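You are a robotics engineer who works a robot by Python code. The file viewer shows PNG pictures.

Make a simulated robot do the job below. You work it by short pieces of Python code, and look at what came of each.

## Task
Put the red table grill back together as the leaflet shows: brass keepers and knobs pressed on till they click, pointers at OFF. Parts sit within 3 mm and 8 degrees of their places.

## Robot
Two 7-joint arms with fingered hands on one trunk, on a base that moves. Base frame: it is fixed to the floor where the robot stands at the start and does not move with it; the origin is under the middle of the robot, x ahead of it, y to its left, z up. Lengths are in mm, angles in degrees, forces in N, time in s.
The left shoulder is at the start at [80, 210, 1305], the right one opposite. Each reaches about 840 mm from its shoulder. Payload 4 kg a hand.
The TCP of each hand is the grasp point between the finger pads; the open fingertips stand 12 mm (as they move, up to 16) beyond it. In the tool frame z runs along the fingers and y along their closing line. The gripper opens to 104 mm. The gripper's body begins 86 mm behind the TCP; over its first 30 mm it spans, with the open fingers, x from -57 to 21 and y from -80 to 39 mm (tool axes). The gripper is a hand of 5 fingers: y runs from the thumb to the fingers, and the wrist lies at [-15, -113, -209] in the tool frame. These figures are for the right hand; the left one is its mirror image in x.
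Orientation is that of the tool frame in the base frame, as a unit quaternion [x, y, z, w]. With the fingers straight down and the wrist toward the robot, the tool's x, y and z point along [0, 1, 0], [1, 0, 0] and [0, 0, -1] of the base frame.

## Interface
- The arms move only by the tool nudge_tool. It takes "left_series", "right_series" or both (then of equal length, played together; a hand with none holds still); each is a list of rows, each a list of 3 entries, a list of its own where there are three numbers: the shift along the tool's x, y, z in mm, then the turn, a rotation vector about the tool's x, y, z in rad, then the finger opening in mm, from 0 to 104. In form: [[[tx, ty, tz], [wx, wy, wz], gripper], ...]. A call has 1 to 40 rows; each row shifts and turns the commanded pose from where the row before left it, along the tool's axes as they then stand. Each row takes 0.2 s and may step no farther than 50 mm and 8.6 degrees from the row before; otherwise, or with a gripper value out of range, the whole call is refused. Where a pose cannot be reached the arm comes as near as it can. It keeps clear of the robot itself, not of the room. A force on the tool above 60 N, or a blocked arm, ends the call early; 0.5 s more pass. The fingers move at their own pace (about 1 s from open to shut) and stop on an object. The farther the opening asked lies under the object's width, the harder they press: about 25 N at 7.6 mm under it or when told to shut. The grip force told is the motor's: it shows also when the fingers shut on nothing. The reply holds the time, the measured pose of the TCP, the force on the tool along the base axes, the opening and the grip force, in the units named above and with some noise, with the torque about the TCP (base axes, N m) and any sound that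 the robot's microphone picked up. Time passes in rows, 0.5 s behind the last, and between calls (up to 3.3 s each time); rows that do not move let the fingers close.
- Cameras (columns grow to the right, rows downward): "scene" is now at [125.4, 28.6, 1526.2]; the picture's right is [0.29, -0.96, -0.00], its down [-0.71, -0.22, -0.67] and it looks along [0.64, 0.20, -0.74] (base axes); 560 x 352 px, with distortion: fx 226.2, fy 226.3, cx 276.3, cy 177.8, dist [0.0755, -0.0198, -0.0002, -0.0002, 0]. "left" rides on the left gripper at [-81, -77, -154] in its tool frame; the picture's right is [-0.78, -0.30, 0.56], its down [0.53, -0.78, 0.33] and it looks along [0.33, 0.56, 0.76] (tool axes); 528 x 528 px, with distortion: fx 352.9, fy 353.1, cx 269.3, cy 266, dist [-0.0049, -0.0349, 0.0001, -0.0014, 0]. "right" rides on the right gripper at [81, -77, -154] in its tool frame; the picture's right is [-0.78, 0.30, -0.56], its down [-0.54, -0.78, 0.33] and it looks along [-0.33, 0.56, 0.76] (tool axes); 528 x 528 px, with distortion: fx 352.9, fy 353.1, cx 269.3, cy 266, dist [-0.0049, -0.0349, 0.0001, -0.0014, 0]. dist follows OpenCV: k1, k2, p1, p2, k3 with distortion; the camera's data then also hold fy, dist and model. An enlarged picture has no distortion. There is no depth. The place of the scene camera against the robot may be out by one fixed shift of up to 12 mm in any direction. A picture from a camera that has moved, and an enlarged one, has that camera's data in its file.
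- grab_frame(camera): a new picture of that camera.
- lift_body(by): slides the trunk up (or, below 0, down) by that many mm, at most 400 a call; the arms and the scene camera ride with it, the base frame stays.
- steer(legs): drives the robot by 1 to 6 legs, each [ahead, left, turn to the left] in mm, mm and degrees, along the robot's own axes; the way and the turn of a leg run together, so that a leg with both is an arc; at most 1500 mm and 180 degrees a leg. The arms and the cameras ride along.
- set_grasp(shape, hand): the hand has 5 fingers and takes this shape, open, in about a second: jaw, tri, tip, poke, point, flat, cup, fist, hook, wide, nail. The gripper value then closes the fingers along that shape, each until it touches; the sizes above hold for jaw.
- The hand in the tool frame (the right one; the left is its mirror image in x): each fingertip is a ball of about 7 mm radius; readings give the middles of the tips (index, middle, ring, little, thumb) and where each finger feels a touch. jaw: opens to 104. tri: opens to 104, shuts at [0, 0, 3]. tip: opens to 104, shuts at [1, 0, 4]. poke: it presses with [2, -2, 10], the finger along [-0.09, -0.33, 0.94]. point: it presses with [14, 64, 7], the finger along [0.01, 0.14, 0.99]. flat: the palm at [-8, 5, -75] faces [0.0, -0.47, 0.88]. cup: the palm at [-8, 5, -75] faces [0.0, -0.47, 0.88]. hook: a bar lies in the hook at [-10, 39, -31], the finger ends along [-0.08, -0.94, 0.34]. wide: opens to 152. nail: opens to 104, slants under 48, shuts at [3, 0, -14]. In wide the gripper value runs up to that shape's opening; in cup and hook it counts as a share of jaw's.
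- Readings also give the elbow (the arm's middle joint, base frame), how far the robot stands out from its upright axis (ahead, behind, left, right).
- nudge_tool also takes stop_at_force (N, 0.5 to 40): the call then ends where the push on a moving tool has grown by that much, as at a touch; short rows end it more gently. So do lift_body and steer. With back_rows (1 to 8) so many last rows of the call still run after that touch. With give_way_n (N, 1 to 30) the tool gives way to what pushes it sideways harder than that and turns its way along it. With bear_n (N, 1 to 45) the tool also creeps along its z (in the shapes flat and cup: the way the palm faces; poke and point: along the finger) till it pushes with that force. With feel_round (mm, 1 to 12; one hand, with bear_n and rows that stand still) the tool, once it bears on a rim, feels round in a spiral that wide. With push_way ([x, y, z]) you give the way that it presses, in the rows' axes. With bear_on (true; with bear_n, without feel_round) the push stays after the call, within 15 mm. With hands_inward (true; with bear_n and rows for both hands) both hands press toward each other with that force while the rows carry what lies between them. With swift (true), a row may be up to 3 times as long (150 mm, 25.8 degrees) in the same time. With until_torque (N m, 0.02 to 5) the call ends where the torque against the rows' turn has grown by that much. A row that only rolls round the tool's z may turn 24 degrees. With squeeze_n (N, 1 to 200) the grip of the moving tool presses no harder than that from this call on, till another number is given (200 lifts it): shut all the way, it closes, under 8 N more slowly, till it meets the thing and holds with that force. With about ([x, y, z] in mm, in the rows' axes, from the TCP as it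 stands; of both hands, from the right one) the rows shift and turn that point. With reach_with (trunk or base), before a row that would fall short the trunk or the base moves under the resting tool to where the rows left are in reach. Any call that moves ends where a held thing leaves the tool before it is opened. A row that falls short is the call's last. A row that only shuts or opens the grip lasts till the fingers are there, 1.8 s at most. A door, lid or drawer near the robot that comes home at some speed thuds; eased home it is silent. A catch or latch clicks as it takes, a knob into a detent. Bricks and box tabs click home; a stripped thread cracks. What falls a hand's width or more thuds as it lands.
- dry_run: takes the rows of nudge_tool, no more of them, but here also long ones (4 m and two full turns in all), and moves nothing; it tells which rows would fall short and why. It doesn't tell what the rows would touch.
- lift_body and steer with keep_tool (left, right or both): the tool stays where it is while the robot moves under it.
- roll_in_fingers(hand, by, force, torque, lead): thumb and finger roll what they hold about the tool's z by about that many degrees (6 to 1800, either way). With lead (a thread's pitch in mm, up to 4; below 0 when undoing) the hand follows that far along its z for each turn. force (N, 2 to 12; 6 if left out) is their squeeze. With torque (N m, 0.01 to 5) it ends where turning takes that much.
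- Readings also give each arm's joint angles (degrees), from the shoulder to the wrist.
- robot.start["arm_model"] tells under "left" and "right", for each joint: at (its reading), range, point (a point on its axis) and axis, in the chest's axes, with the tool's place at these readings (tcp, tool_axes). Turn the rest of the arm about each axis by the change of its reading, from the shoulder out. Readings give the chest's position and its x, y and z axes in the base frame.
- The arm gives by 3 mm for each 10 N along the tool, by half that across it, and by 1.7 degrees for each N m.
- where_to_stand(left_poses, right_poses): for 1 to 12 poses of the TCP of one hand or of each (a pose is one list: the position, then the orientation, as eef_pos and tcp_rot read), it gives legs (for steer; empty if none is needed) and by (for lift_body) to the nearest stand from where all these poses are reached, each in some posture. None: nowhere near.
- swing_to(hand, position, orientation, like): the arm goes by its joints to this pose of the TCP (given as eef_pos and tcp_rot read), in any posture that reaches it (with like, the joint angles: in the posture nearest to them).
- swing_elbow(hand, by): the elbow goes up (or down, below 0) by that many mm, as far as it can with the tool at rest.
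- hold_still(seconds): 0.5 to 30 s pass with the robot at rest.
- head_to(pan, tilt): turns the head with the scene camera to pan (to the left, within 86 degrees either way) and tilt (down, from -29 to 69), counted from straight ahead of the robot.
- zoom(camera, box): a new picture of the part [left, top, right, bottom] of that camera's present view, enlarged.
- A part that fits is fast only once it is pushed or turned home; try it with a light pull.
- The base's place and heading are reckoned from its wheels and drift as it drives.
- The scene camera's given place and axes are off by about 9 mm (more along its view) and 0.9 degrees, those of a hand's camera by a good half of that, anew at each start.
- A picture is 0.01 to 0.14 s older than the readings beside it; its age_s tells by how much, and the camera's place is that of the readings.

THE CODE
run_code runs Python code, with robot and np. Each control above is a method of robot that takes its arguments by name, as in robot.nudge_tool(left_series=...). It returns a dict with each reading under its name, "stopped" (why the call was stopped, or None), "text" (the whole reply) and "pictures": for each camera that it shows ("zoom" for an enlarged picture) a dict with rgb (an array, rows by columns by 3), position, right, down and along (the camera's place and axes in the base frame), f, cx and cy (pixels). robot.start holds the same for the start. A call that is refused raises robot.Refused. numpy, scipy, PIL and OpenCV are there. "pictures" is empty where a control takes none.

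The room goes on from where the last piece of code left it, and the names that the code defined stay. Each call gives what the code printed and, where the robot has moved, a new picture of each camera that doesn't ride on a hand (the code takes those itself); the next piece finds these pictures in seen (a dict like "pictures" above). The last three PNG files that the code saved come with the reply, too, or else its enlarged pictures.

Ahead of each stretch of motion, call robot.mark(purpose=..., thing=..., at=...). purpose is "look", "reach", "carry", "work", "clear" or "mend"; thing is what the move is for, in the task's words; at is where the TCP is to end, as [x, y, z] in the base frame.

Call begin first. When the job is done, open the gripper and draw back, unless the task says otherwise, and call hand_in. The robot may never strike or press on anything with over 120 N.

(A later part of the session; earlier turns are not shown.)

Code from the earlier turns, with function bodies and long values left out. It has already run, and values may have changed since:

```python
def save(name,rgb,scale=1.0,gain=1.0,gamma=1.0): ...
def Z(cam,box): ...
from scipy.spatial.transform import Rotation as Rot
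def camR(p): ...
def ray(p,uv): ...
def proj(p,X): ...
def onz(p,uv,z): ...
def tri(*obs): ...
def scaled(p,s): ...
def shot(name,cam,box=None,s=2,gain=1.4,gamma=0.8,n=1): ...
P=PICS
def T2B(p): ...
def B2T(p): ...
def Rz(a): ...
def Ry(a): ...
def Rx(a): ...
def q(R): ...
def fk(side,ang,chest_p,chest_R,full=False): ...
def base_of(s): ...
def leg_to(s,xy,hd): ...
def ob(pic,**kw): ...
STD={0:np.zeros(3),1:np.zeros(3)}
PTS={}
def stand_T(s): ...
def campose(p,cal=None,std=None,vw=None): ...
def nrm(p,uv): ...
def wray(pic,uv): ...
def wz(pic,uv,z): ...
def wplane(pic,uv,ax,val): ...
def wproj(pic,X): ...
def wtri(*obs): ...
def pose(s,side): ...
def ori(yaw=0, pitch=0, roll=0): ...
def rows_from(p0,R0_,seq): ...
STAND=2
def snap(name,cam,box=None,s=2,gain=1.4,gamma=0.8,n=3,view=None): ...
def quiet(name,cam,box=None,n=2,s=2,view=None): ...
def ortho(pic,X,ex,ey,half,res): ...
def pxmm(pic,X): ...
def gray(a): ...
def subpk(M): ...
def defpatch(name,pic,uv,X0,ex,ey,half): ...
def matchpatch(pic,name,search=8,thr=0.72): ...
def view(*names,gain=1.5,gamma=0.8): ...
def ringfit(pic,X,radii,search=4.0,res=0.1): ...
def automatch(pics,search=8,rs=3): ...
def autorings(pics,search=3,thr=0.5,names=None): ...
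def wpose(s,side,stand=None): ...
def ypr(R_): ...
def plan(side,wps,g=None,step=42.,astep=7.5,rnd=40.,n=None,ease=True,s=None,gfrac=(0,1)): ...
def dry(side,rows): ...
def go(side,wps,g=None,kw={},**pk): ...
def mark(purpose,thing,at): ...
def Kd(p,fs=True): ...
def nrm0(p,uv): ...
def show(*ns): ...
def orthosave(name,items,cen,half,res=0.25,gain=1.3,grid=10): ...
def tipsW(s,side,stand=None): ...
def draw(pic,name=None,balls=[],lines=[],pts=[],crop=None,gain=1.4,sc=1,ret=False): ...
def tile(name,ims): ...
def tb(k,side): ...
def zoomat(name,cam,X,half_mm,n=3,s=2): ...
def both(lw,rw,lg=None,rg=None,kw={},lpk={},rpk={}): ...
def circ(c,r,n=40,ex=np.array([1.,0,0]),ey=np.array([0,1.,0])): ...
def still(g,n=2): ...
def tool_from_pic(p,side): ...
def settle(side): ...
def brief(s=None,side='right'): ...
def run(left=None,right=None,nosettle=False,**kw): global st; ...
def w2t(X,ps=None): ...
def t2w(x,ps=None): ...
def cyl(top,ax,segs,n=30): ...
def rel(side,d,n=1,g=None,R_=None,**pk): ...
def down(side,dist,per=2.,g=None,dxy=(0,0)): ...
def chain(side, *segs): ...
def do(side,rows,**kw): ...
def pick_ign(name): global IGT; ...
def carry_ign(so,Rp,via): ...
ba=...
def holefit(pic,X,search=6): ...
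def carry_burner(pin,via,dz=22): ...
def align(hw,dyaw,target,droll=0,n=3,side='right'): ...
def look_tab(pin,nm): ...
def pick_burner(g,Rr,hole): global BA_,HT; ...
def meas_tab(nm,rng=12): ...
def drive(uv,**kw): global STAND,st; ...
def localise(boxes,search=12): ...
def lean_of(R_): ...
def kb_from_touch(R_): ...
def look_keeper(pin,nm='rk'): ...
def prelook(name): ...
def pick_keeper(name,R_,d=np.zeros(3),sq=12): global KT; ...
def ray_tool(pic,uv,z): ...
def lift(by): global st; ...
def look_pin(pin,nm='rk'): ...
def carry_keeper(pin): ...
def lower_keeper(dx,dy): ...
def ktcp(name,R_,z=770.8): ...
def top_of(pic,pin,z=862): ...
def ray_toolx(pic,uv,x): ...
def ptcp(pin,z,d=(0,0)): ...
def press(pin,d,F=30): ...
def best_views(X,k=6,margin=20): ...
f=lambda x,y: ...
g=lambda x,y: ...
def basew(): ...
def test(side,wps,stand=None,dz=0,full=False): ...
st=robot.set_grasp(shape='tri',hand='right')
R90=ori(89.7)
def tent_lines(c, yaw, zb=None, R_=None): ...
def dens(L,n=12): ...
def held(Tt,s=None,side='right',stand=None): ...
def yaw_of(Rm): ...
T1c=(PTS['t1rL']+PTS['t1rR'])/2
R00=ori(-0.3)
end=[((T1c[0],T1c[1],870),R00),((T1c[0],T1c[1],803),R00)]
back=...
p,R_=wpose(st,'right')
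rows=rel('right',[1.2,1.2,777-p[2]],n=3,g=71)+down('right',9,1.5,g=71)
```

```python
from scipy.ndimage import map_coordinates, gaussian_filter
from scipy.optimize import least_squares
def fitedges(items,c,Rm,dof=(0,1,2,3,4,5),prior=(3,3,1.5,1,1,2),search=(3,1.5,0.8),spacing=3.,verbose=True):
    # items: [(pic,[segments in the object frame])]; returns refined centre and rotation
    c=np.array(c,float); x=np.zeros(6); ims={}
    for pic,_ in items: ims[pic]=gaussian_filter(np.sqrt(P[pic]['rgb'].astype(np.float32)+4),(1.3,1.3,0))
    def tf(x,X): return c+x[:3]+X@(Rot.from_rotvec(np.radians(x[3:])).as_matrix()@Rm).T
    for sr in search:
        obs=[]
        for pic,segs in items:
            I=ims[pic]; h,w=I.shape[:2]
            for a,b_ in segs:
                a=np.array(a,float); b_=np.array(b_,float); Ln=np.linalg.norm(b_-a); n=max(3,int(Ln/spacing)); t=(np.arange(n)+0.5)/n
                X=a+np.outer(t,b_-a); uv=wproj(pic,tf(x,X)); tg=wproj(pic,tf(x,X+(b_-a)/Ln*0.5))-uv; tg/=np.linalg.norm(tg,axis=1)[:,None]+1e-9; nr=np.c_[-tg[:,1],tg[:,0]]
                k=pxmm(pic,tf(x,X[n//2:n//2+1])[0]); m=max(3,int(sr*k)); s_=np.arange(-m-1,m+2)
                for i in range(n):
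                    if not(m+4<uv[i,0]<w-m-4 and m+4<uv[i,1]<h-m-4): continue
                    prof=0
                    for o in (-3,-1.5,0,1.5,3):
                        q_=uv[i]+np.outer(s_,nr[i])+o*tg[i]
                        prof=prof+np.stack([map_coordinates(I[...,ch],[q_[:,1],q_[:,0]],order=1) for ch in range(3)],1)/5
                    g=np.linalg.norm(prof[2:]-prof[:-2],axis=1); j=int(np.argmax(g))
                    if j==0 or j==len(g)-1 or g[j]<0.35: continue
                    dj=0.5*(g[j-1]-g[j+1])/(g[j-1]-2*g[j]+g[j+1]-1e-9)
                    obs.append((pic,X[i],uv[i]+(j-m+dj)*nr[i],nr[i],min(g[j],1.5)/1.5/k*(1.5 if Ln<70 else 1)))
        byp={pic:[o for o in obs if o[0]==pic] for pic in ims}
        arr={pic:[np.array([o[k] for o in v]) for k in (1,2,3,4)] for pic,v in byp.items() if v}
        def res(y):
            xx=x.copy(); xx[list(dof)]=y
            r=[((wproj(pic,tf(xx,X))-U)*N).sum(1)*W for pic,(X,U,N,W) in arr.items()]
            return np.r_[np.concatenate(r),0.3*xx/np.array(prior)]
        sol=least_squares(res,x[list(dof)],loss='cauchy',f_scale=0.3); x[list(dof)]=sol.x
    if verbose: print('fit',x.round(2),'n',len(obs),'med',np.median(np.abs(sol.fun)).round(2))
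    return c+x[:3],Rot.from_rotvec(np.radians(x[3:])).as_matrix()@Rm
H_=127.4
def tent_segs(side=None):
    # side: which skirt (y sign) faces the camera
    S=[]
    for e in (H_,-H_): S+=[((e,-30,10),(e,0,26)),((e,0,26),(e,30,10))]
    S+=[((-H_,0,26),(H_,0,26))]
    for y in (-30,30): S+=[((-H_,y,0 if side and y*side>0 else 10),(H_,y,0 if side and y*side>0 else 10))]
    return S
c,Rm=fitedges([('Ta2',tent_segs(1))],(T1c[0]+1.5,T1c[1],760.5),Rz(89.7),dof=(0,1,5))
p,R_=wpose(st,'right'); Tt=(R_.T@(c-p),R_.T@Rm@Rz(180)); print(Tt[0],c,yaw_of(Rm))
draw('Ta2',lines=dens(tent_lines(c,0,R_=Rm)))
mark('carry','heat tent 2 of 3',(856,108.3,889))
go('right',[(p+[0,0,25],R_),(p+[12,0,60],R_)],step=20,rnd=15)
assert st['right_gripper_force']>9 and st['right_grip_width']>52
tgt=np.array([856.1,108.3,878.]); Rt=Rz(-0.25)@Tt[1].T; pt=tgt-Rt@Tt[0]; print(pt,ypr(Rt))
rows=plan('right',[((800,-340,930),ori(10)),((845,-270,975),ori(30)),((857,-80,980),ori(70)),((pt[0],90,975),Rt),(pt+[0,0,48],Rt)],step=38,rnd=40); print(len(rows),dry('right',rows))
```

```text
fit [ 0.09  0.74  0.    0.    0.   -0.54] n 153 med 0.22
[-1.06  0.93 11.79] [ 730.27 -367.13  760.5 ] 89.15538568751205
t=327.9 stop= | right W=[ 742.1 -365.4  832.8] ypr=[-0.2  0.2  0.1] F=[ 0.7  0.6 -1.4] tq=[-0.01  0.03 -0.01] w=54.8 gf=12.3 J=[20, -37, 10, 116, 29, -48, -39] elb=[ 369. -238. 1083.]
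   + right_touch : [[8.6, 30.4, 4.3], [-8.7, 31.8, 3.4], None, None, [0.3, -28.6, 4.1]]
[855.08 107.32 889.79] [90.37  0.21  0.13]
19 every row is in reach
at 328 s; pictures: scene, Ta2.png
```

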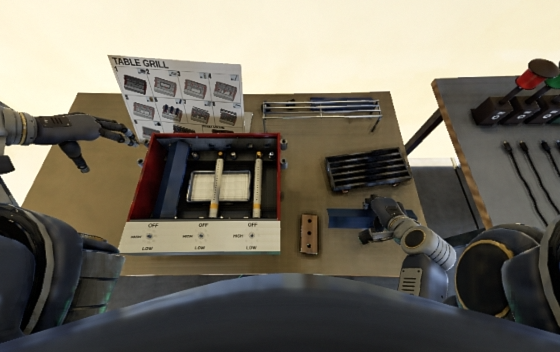

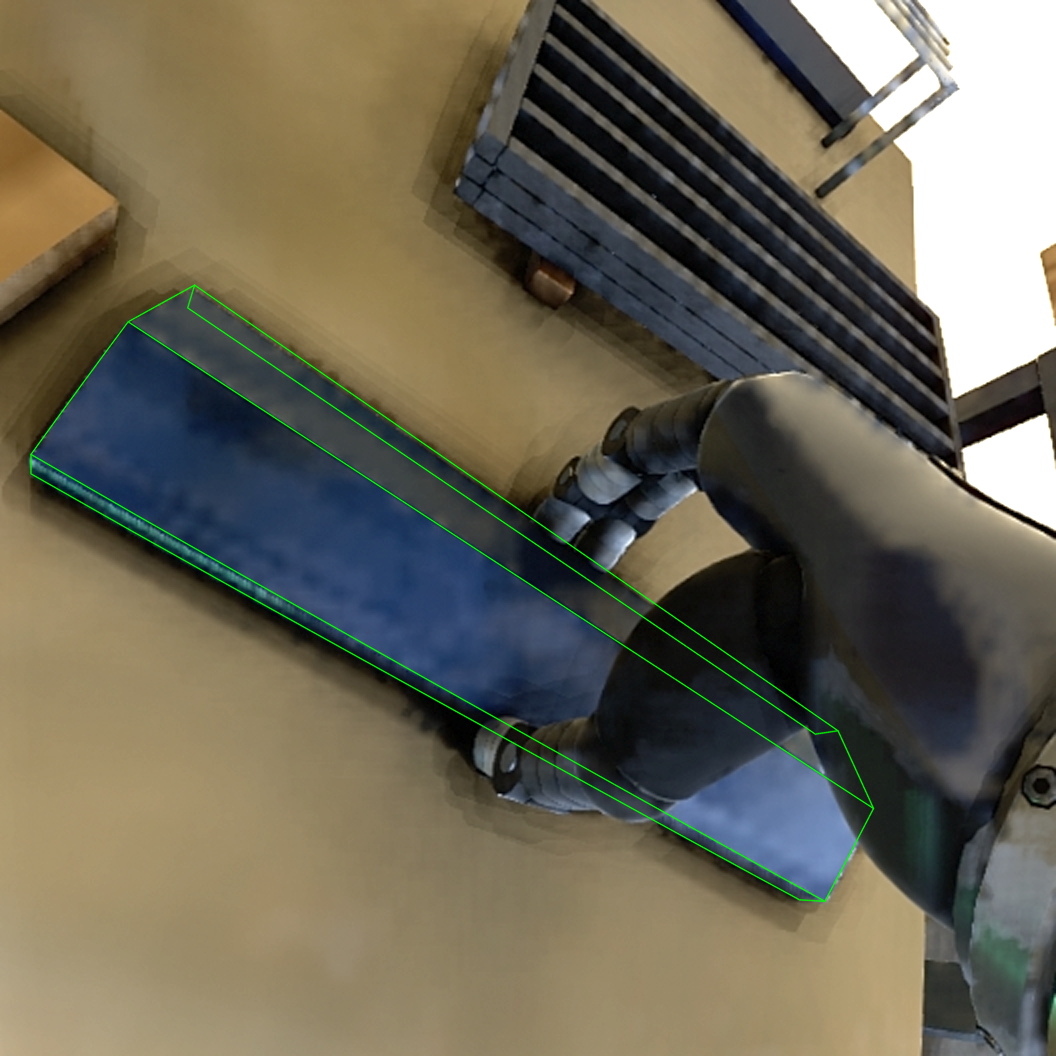

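```python
run(right=rows)
def look_tent(tag,v0):
    global Tt
    quiet(tag+'r','right',None,n=3); zoomat(tag+'s','scene',np.array([760,v0,905.]),75)
    c,Rm=held(Tt); print('pred',c,yaw_of(Rm),Rm[2])
    c1,R1=fitedges([(tag+'r',tent_segs(-1))],c,Rm,dof=(0,1,4,5)); print('hand cam',c1,yaw_of(R1),R1[2])
    c2,R2=fitedges([(tag+'s',tent_segs())],c1,R1,dof=(0,1)); print('scene front end',c2+R2@[-H_,0,0],'hand',c1+R1@[-H_,0,0],c1+R1@[H_,0,0])
    br=[np.array([[u1,v0+s*a,z],[u1,v0+s*b_,z],[u2,v0+s*b_,z],[u2,v0+s*a,z],[u1,v0+s*a,z]])+[0,dv,0] for s in(1,-1) for (u1,u2,dv) in ((726.5,737,0.4),(987,977,-0.4)) for a,b_,z in ((32,36,885),(20,32,878))]
    draw(tag+'r',lines=dens(tent_lines(c1,0,R_=R1)+br),gain=1.7); draw(tag+'s',lines=dens(tent_lines(c1,0,R_=R1)+br),gain=1.7)
    return c1,R1,c2
c1,R1,c2=look_tent('Ta3',108.3)
```

```text
t=332.2 stop= | right W=[855.1 106.8 935.2] ypr=[90.3  0.2  0.4] F=[ 0.4 -0.  -1.3] tq=[-0.   -0.01  0.02] w=54.9 gf=12.3 J=[-30, 37, -23, 70, 37, -75, -39] elb=[ 699. -235. 1052.]
   + right_touch : [[9.7, 32.2, 4.6], [-9.5, 31.5, 3.5], None, None, [0.1, -28.2, 3.7]]
pred [856.12 107.73 923.46] -0.365764218374376 [-0. -0.  1.]
fit [ 0.02 -0.19  0.    0.   -0.21 -0.34] n 164 med 0.1
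hand cam [856.13 107.54 923.46] -0.7033522873735152 [-0. -0.  1.]
fit [ 0.85 -0.75  0.    0.    0.    0.  ] n 82 med 0.09
scene front end [729.6  108.35 923.51] hand [728.74 109.1  923.51] [983.52 105.97 923.4 ]
at 332 s; pictures: scene, Ta3r.png, Ta3s.png
```

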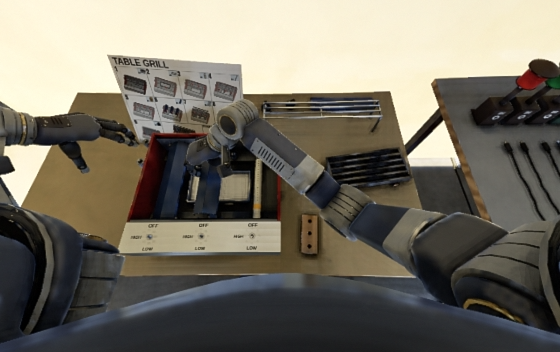

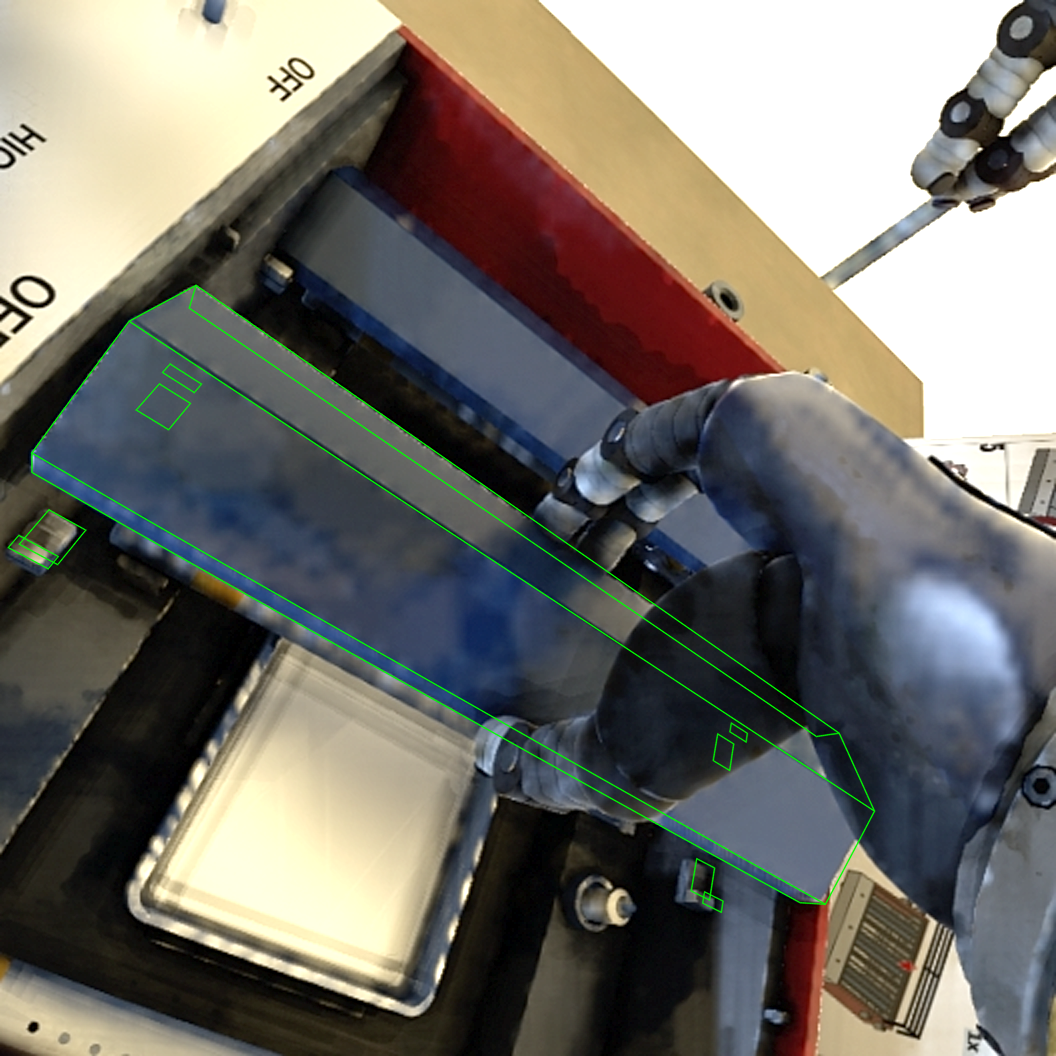

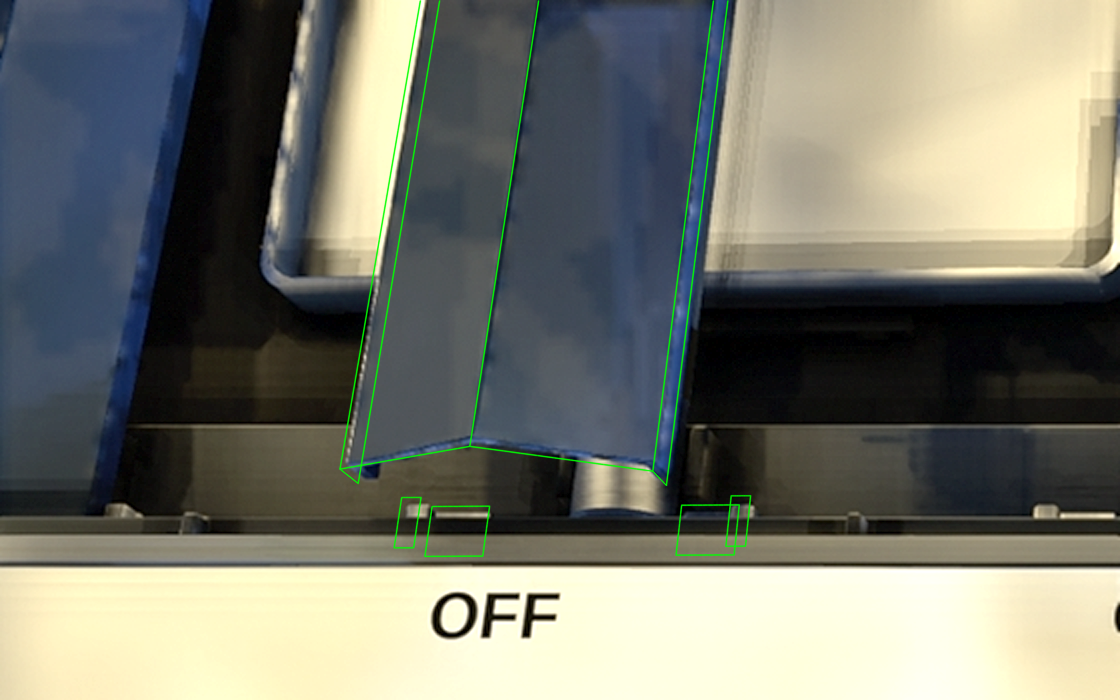

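```python
def lower_tent(du,dv,dyaw):
    p,R_=wpose(st,'right'); c,Rm=held(Tt); h=c[2]-878
    rows=plan('right',[(p+[du,dv,-10],Rz(dyaw)@R_)],n=2,ease=False)+down('right',h-10-10,5)+down('right',16,2)
    run(right=rows,stop_at_force=5); c,Rm=held(Tt); print(c,yaw_of(Rm),Rm[2])
def check_tent(tag,v0):
    zoomat(tag+'s','scene',np.array([735,v0,890.]),70);  zoomat(tag+'b','right',np.array([980,v0-23,885.]),40); zoomat(tag+'f','right',np.array([732,v0-28,885.]),40)
    tile('a',[draw(tag+'s',ret=True,sc=0.6),draw(tag+'b',ret=True,sc=0.45,gain=2),draw(tag+'f',ret=True,sc=0.45,gain=2)])
p,R_=wpose(st,'right'); Tt=(R_.T@(c1-p),R_.T@R1)
lower_tent(-0.6,0.3,0.4); check_tent('Ta4',108)
```

```text
t=335.4 stop=stopped in row 14 (right hand): the force on the tool changed by as much as was asked; the commanded pose now lies on the row's line, as far along as  | right W=[855.  109.  893.3] ypr=[90.7  0.4  0.4] F=[0.4 0.6 0.5] tq=[ 0.06  0.01 -0.02] w=54.9 gf=12.8 J=[-30, 35, -23, 64, 38, -69, -43] elb=[ 692. -237. 1050.]
   + right_touch : [[9.3, 31.5, 4.0], [-8.2, 31.0, 3.8], None, None, [0.1, -28.8, 2.6]]
[855.97 109.8  881.48] -0.2897776090449097 [-0.  0.  1.]
at 335 s; pictures: scene, a.png
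```

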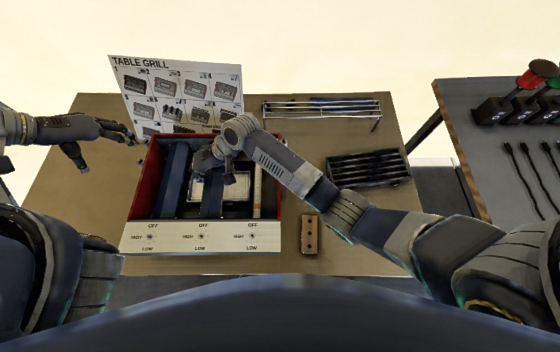

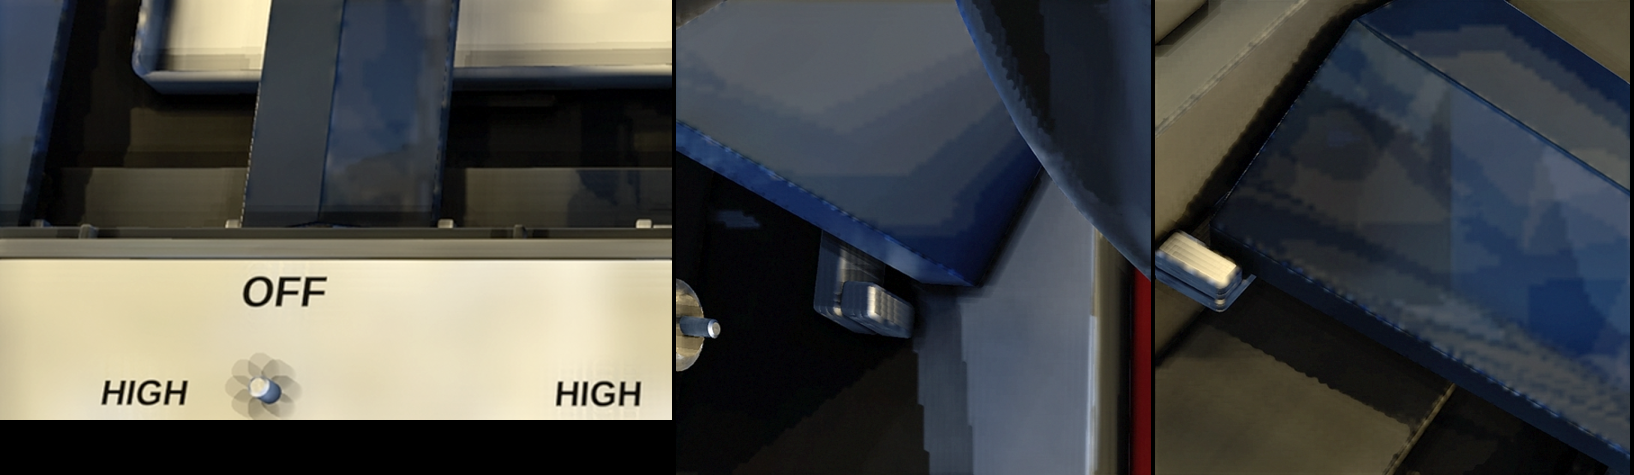

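```python
quiet('Ta4r','right',None,n=3)
c,Rm=held(Tt)
c1,R1=fitedges([('Ta4r',tent_segs(-1)),('Ta4b',tent_segs(-1)),('Ta4f',tent_segs(-1))],c,Rm@Ry(-1),dof=(0,1,2,4,5),prior=(2,1,1,1,2,2),search=(4,2,1))
print(c1+R1@[-H_,0,0],c1+R1@[H_,0,0],yaw_of(R1))
v0=108
br=[np.array([[u1,v0+s*a,z],[u1,v0+s*b_,z],[u2,v0+s*b_,z],[u2,v0+s*a,z],[u1,v0+s*a,z]])+[0,dv,0] for s in(1,-1) for (u1,u2,dv) in ((726.5,736,0.4),(986,976.5,-0.4)) for a,b_,z in ((32,36,885),(20,32,878))]
tile('a',[draw(k,lines=dens(tent_lines(c1,0,R_=R1)+br),ret=True,sc=0.75,gain=2) for k in ('Ta4b','Ta4f')])
zoomat('Ta4l','left',np.array([975,130,885.]),50); draw('Ta4l',lines=dens(tent_lines(c1,0,R_=R1)+br),gain=2)
```

```text
fit [ 0.29 -0.13 -0.15  0.   -1.42 -0.1 ] n 245 med 0.09
[728.97 110.54 876.11] [983.55 108.81 886.54] -0.38902863875180166
at 335 s; pictures: a.png, Ta4l.png
```

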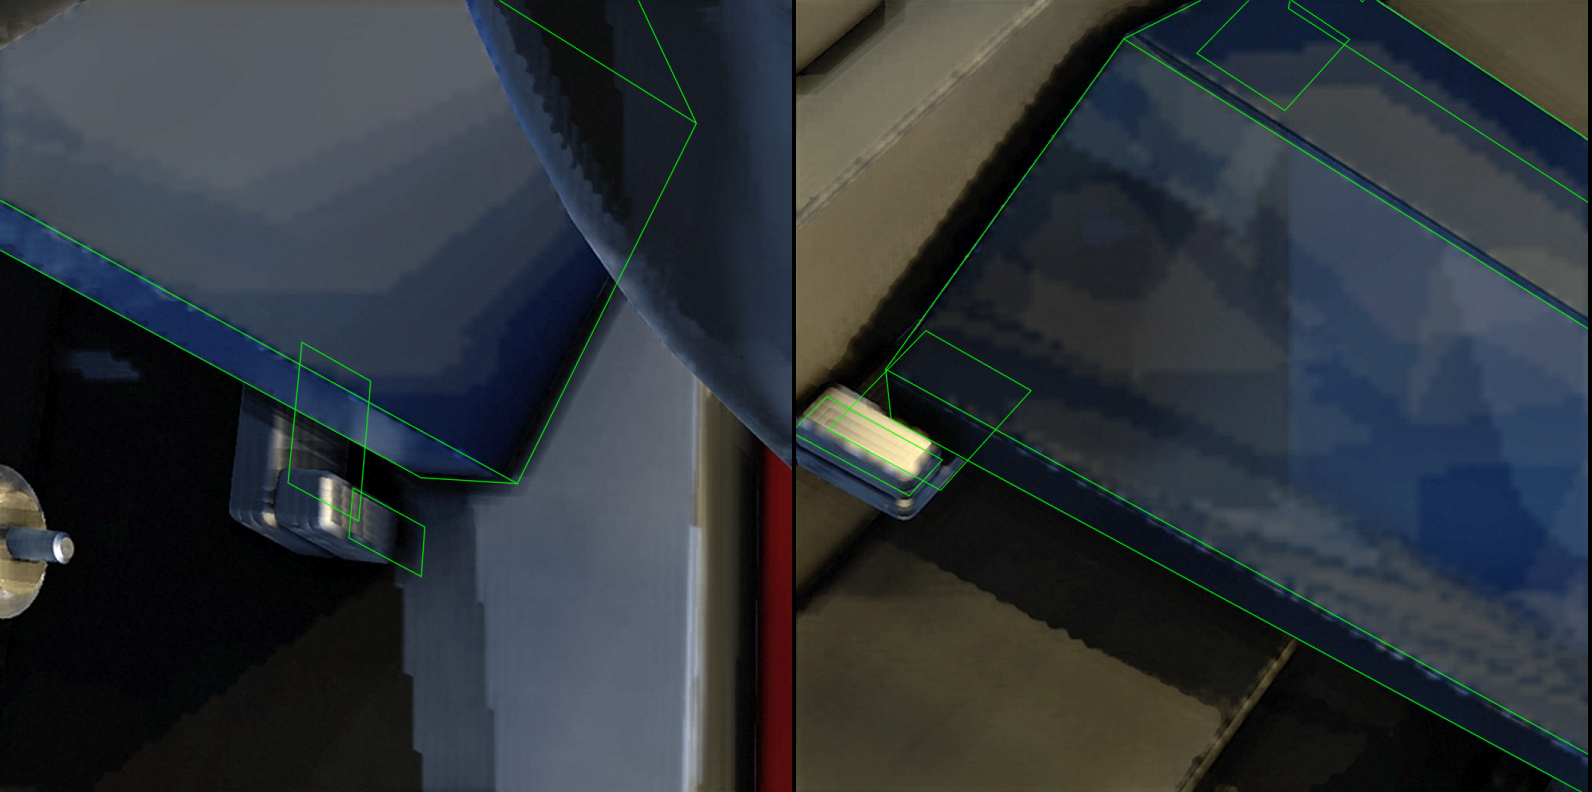

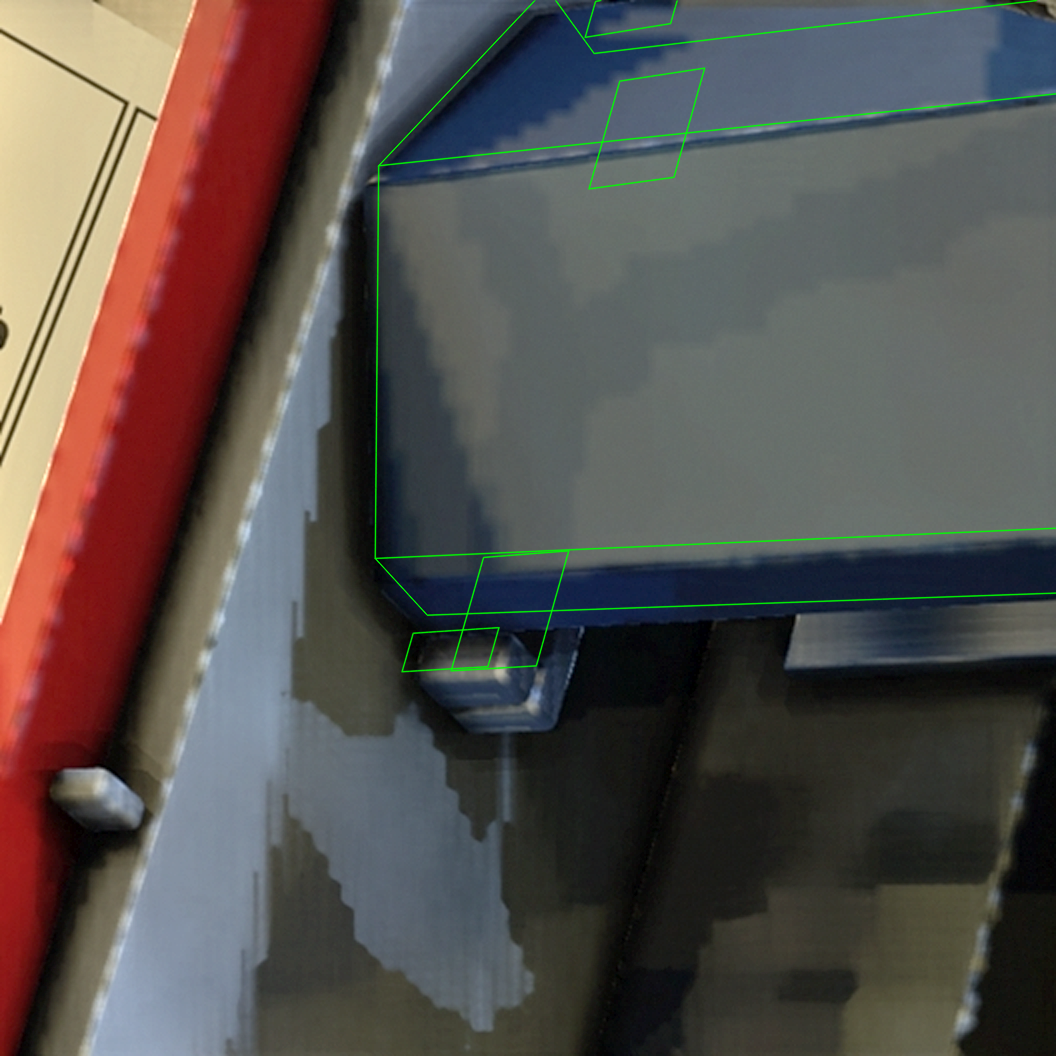

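```python
rows=rel('right',[-0.3,-1.9,0.3],n=2,ease=False)+down('right',9,1.5)
run(right=rows,stop_at_force=4); c,Rm=held(Tt); print(c,yaw_of(Rm),Rm[2])
check_tent('Ta5',108); zoomat('Ta5l','left',np.array([975,130,885.]),50); draw('Ta5l',gain=2,sc=0.6)
```

```text
t=337.4 stop=stopped in row 8 (right hand): the force on the tool changed by as much as was asked; the commanded pose now lies on the row's line, as far along as t | right W=[855.6 105.5 891.2] ypr=[90.5  0.2  0.3] F=[ 0.7  0.5 -1.4] tq=[-0.01  0.01 -0.05] w=54.7 gf=11.7 J=[-30, 34, -23, 65, 38, -68, -43] elb=[ 689. -238. 1047.]
   + right_touch : [[9.2, 30.4, 4.1], [-7.6, 31.0, 3.1], None, None, [0.4, -28.8, 3.4]]
[856.57 106.3  879.4 ] -0.46606482084731715 [0. 0. 1.]
at 337 s; pictures: scene, a.png, Ta5l.png
```

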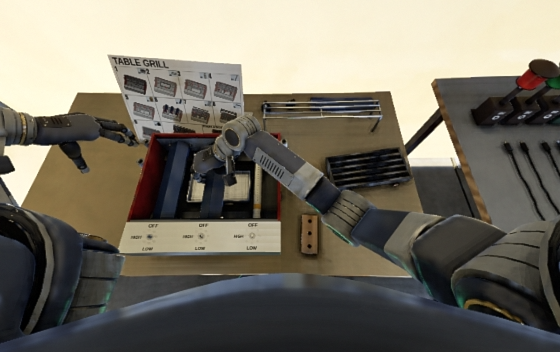

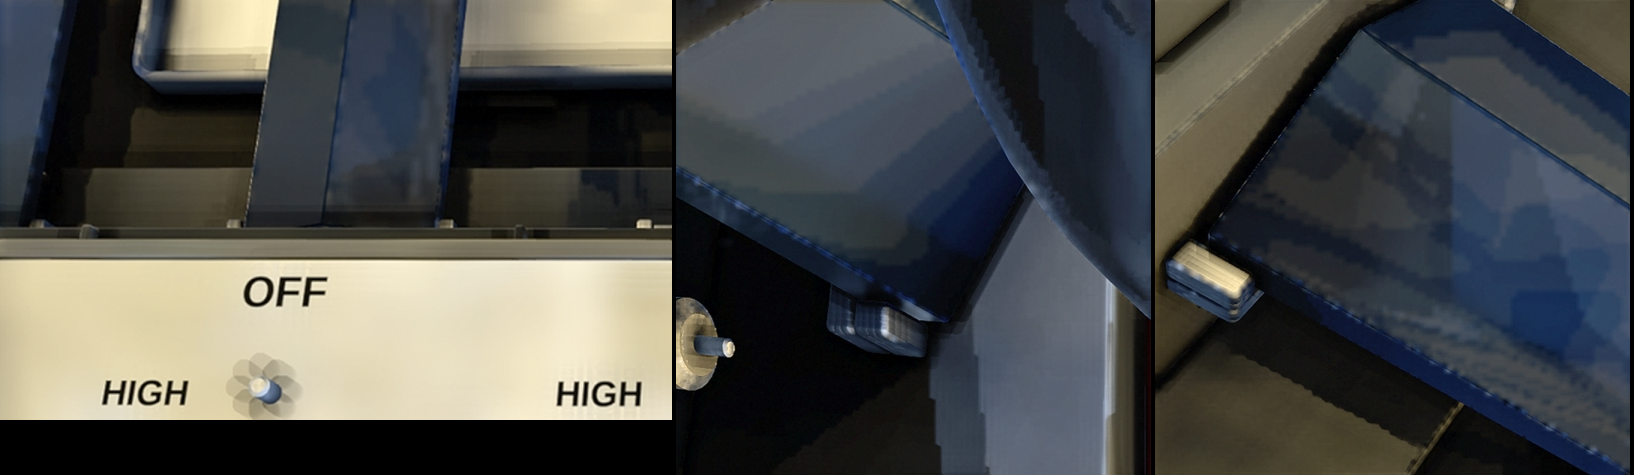

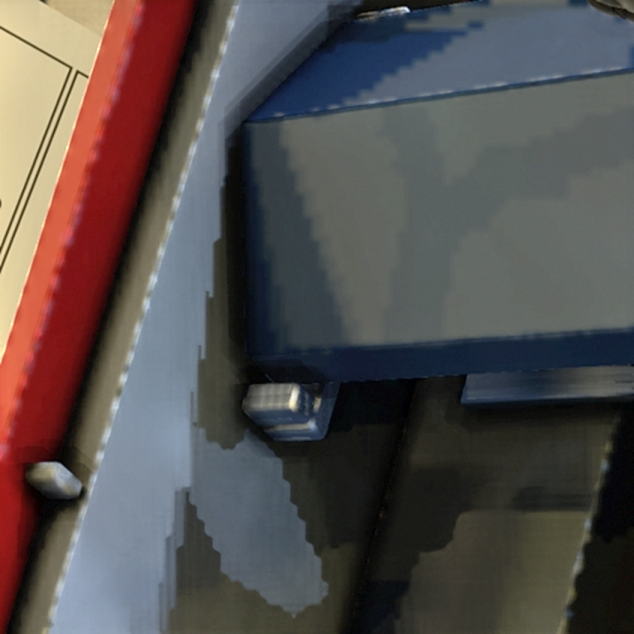

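```python
quiet('Ta5r','right',None,n=3)
c,Rm=held(Tt)
c1,R1=fitedges([('Ta5r',tent_segs(-1)),('Ta5b',tent_segs(-1)),('Ta5f',tent_segs(-1))],c,Rm@Ry(-1),dof=(0,1,2,4,5),prior=(2,1,1,1,2,2),search=(4,2,1))
print(c1+R1@[-H_,0,0],c1+R1@[H_,0,0],yaw_of(R1))
tile('a',[draw(k,ret=True,sc=0.75,gain=3) for k in ('Ta5b','Ta5l')])
```

```text
fit [-0.02 -0.73  0.47  0.   -0.2  -0.51] n 244 med 0.11
[729.2  107.74 877.08] [983.9  103.4  882.66] -0.9753331635844616
at 337 s; pictures: a.png
```

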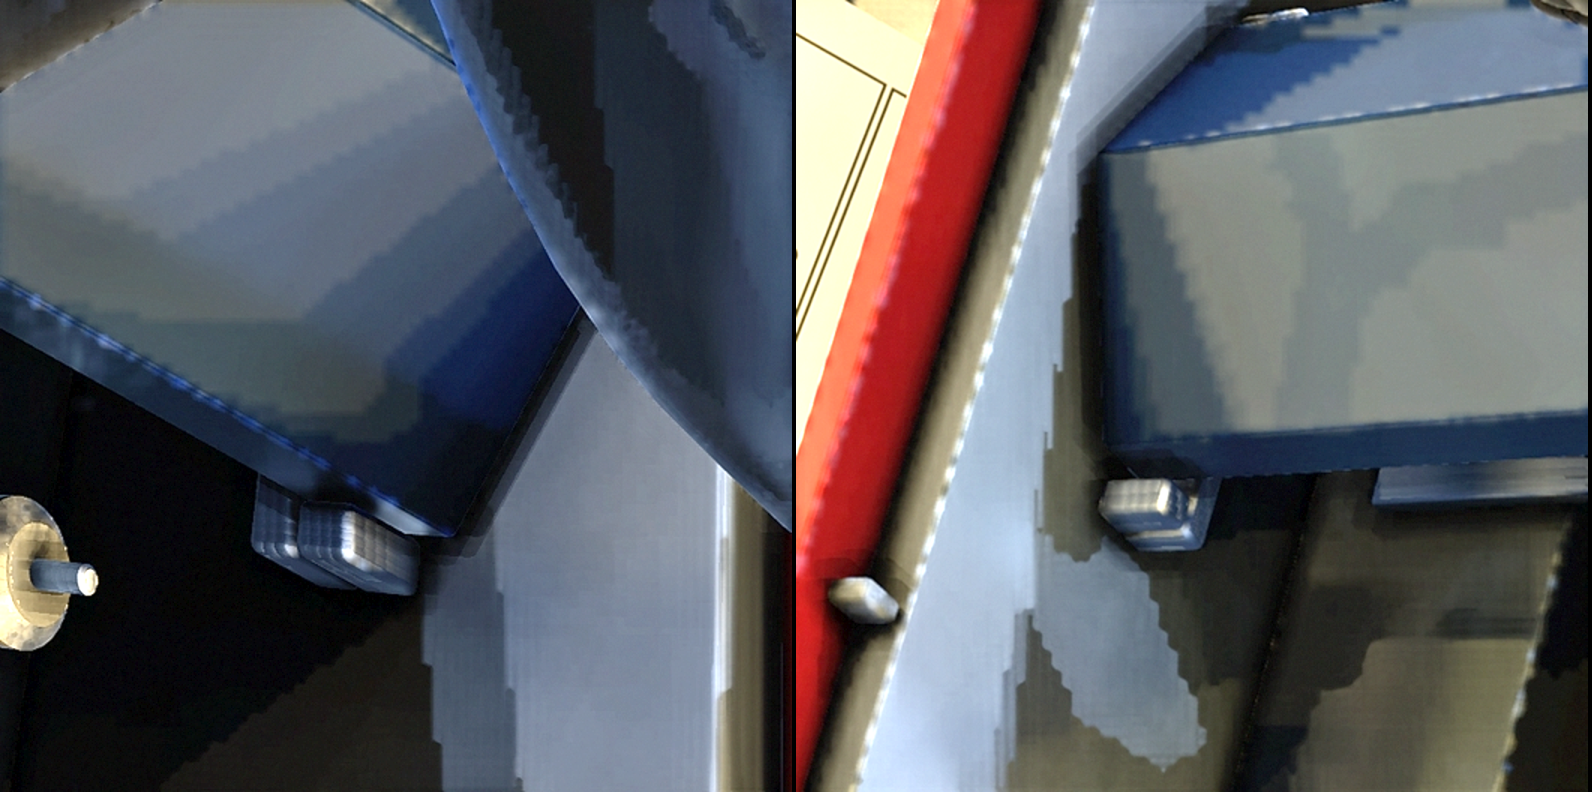

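```python
pic='Ta1'; p,R_=wpose(P[pic]['st'],'right',P[pic]['stand'])
for uv in [(470,822),(520,838),(560,846),(610,826),(660,820),(700,795),(760,760),(803,735),(820,780),(860,850),(950,925),(965,1000),(1000,1050)]:
    o,v=wray(pic,uv); o=R_.T@(o-p); v=R_.T@v
    print(uv,[(o+v*(x-o[0])/v[0]).round(0).tolist() for x in (10,0,-10)])
# third tent pose
c3,R3=fitedges([('Tt35',tent_segs(1))],(1256,-354,760.5),Rz(87.5),dof=(0,1,5),search=(4,2,1)); print(c3,yaw_of(R3))
c3,R3=fitedges([('Tt35',tent_segs(1)),('r37',tent_segs()),('r36',tent_segs())],c3,R3,dof=(0,1,5),search=(2,1)); print(c3,yaw_of(R3))
draw('Tt35',lines=dens(tent_lines(c3,0,R_=R3))); draw('r37',lines=dens(tent_lines(c3,0,R_=R3)))
```

```text
(470, 822) [[10.0, -58.0, -12.0], [0.0, -54.0, 8.0], [-10.0, -49.0, 28.0]]
(520, 838) [[10.0, -61.0, -35.0], [0.0, -58.0, -18.0], [-10.0, -54.0, -1.0]]
(560, 846) [[10.0, -63.0, -49.0], [0.0, -59.0, -34.0], [-10.0, -56.0, -19.0]]
(610, 826) [[10.0, -59.0, -62.0], [0.0, -55.0, -48.0], [-10.0, -51.0, -35.0]]
(660, 820) [[10.0, -59.0, -74.0], [0.0, -55.0, -62.0], [-10.0, -50.0, -50.0]]
(700, 795) [[10.0, -55.0, -82.0], [0.0, -51.0, -71.0], [-10.0, -46.0, -60.0]]
(760, 760) [[10.0, -51.0, -92.0], [0.0, -46.0, -83.0], [-10.0, -40.0, -74.0]]
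(803, 735) [[10.0, -48.0, -99.0], [0.0, -42.0, -91.0], [-10.0, -37.0, -82.0]]
(820, 780) [[10.0, -54.0, -102.0], [0.0, -50.0, -95.0], [-10.0, -45.0, -87.0]]
(860, 850) [[10.0, -63.0, -109.0], [0.0, -60.0, -102.0], [-10.0, -56.0, -94.0]]
(950, 925) [[10.0, -70.0, -119.0], [0.0, -68.0, -113.0], [-10.0, -65.0, -108.0]]
(965, 1000) [[10.0, -77.0, -121.0], [0.0, -75.0, -115.0], [-10.0, -74.0, -110.0]]
(1000, 1050) [[10.0, -81.0, -124.0], [0.0, -79.0, -119.0], [-10.0, -78.0, -114.0]]
fit [ 1.31 -0.3   0.    0.    0.    0.29] n 225 med 0.22
[1257.31 -354.3   760.5 ] 87.79411201267493
fit [-0.38 -0.04  0.    0.    0.    0.04] n 329 med 0.2
[1256.94 -354.33  760.5 ] 87.83167521801181
at 337 s; pictures: Tt35.png, r37.png
```

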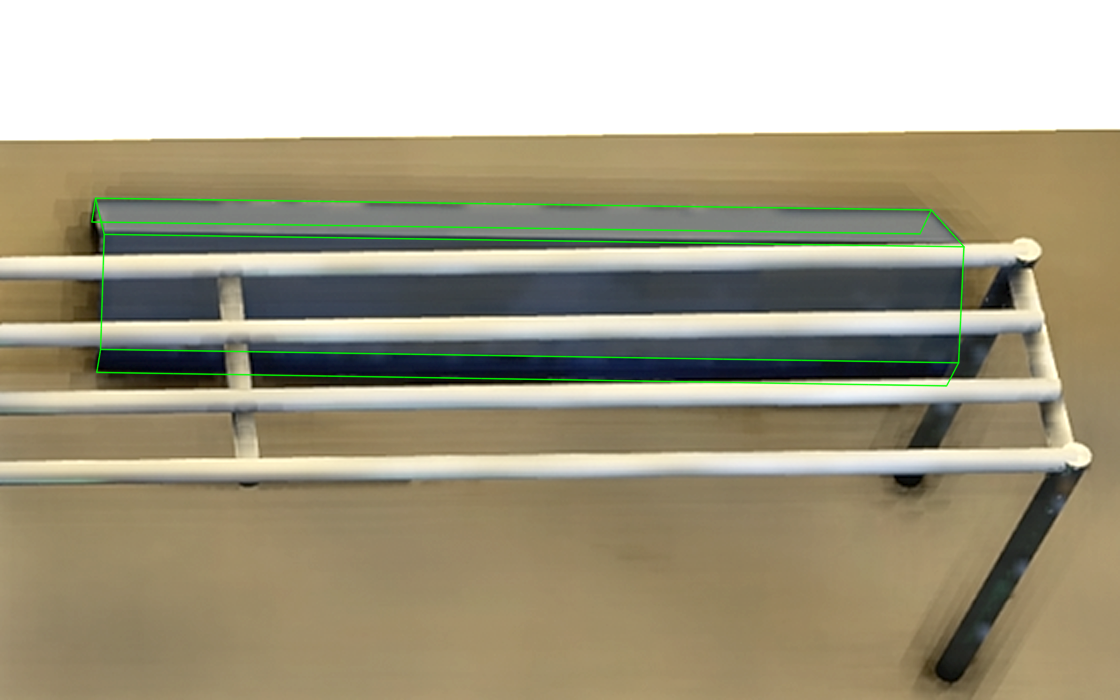

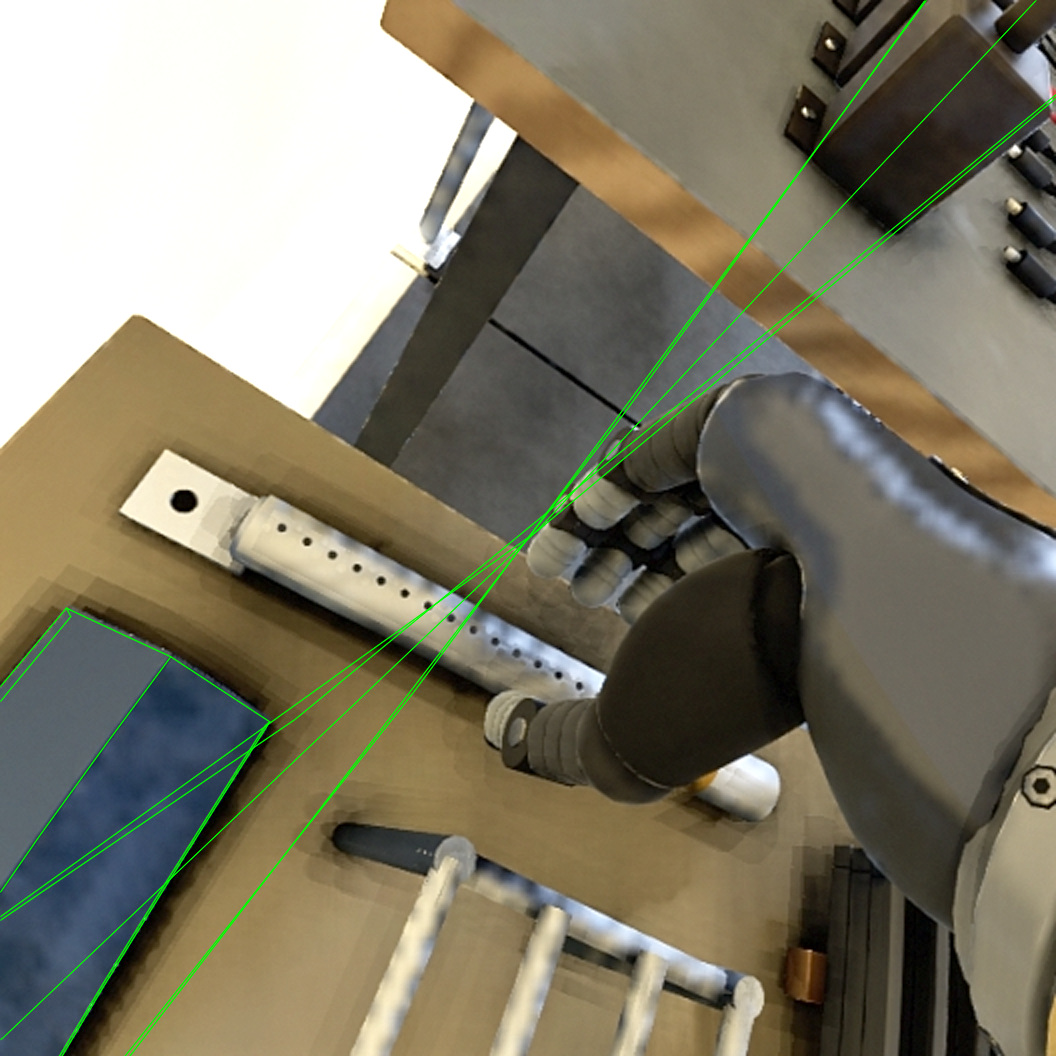

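```python
p,R_=wpose(st,'right')
mark('clear','heat tent 2 of 3',(860,60,985))
rows=chain('right',('still',67,3),([(p+[0,0,40],R_),((860,60,985),ori(82))],dict(step=32,rnd=15)))
do('right',rows)
zoomat('Ta6s','scene',np.array([857,140,890.]),140); zoomat('Ta6l','left',np.array([975,130,885.]),50)
c1,R1=fitedges([('Ta6s',tent_segs(-1)),('Ta6l',tent_segs(1))],(856,107,877.5),Rz(-0.3),dof=(0,1,2,3,4,5),prior=(1,2,2,2,1,1),search=(3,2,1)); print(c1,yaw_of(R1),R1[2])
tile('a',[draw('Ta6s',lines=dens(tent_lines(c1,0,R_=R1)),ret=True,sc=0.9,gain=2),draw('Ta6l',ret=True,sc=0.6,gain=2.5)])
```

```text
t=340.1 stop= | right W=[860.2  61.3 981.7] ypr=[82.2  0.2  0.1] F=[ 0.5  0.5 -0.3] tq=[-0.02  0.01 -0.02] w=67.2 gf=0.1 J=[-25, 33, -22, 85, 33, -84, -30] elb=[ 690. -253. 1046.]
fit [ 1.86  0.35 -2.53  0.38 -1.39 -0.45] n 249 med 0.18
[857.86 107.35 874.97] -0.7589365052358035 [0.02 0.01 1.  ]
at 340 s; pictures: scene, a.png
```

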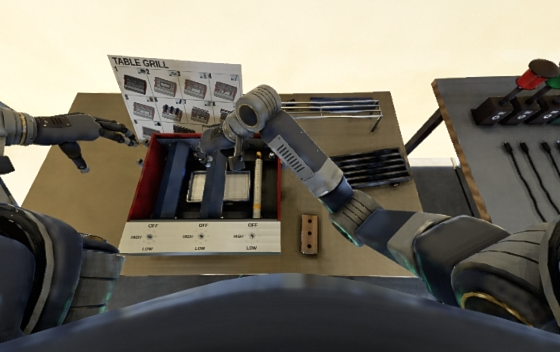

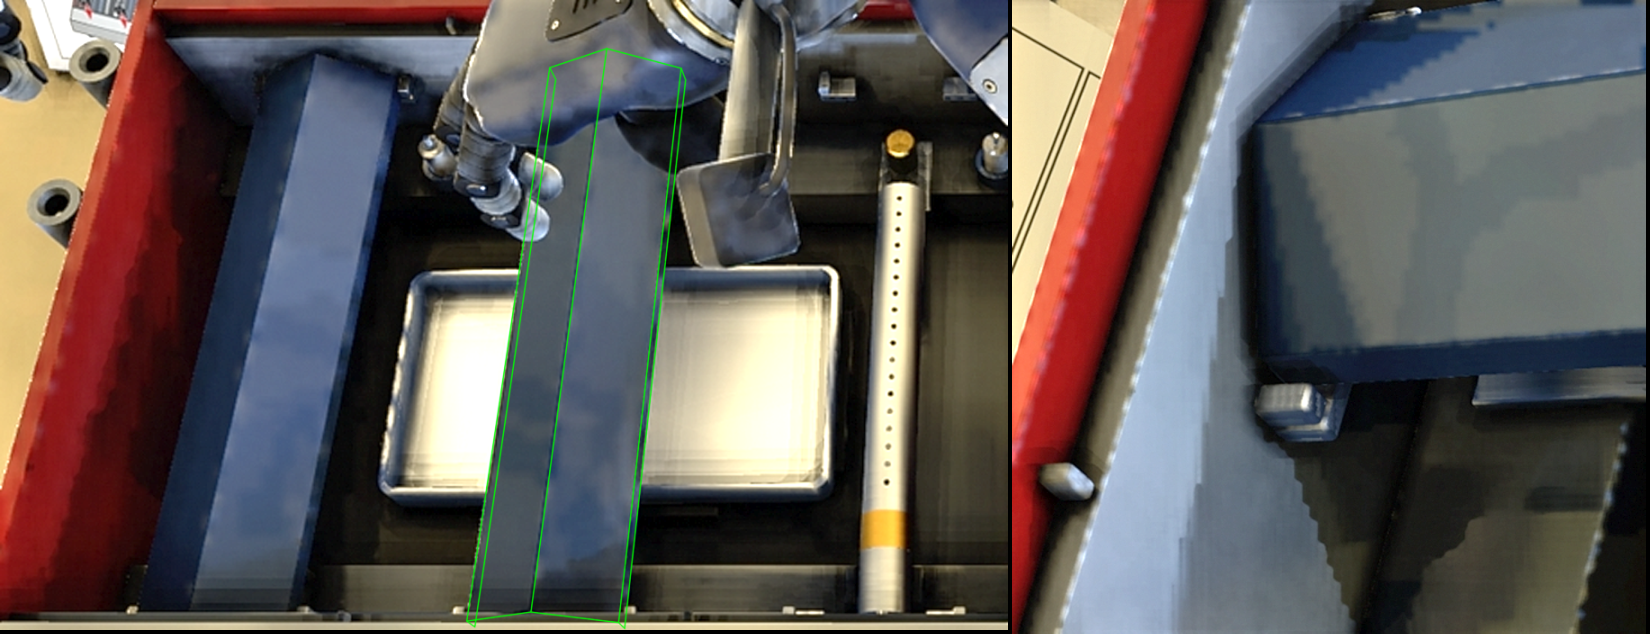

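```python
mark('reach','heat tent 3 of 3',(c3[0],c3[1],772))
drive((572,-150))
quiet('Tb0','scene',None,n=2)
for X in [PTS['LfT'],PTS['Lf9'],PTS['slRB'],PTS['spR'],PTS['spL'],PTS['rkBR'],PTS['gBL']]: print(wproj('Tb0',X)/2)
R3t=ori(yaw_of(R3)-90)
rows=plan('right',[((1100,-150,985),ori(45)),((1250,-345,940),R3t),((1260,-354.3,880),R3t)],g=74,rnd=50); print(len(rows),dry('right',rows))
```

```text
drove [101.1 -47.7   0. ] -> [ 570.91 -150.15    0.  ] 17.3 t 341.9 None {}
[[90.32 84.5 ]]
[[123.01 152.74]]
[[267.61 170.27]]
[[228.64 279.88]]
[[115.09 281.78]]
[[369.04 122.78]]
[[127.76 160.86]]
15 every row is in reach
at 342 s; pictures: scene
```

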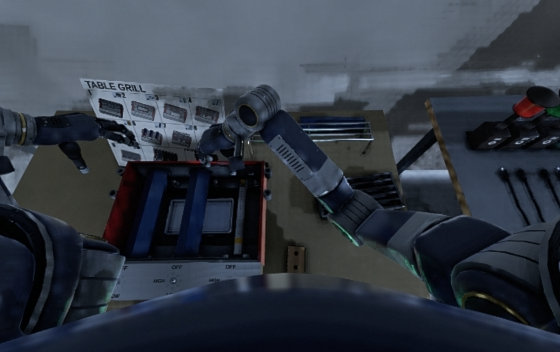

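```python
run(right=rows)
names=localise([[80,75,230,170],[100,230,280,300],[200,150,300,215]]); ba(False); print(STD[STAND],basew()); brief()
quiet('Tb1','right',None,n=3)
c,Rm=fitedges([('Tb1',tent_segs(1))],c3,R3,dof=(0,1,5),search=(5,2,1)); print(c,yaw_of(Rm))
rk=dens([np.array([PTS[k] for k in ('rkFL','rkBL','rkBR','rkFR','rkFL')])],40)
draw('Tb1',lines=dens(tent_lines(c,0,R_=Rm)),balls=tb('Tb1','right'),pts=[PTS['rkBR'],PTS['rkFR']])
zoomat('Tb1s','scene',np.array([857,107,890.]),170,n=4)
draw('Tb1s',lines=dens(tent_lines((856.7,238.2,877.5),-0.25)+tent_lines((856.2,107.8,877.5),-0.25)),gain=2)
```

```text
t=345.4 stop= | right W=[1261.4 -353.2  880. ] ypr=[-1.9  0.   0.3] F=[-0.4  0.5 -0.5] tq=[-0.05 -0.    0.03] w=73.1 gf=0.1 J=[2, 45, -2, 44, 1, -52, 2] elb=[ 848. -361. 1076.]
20 patches
rms 0.52 n 563
2 rings
rms 0.52 n 565
[-0.25 -5.7  -0.58] [ 568.96 -152.46]
t=345.4 stop= | right W=[1262.2 -352.3  880.1] ypr=[-1.9  0.   0.3] F=[-0.4  0.5 -0.5] tq=[-0.05 -0.    0.03] w=73.1 gf=0.1 J=[2, 45, -2, 44, 1, -52, 2] elb=[ 848. -361. 1076.]
fit [-0.32  2.95  0.    0.    0.    0.05] n 251 med 0.11
[1256.62 -351.38  760.5 ] 87.88179090475417
at 345 s; pictures: scene, Tb1.png, Tb1s.png
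```

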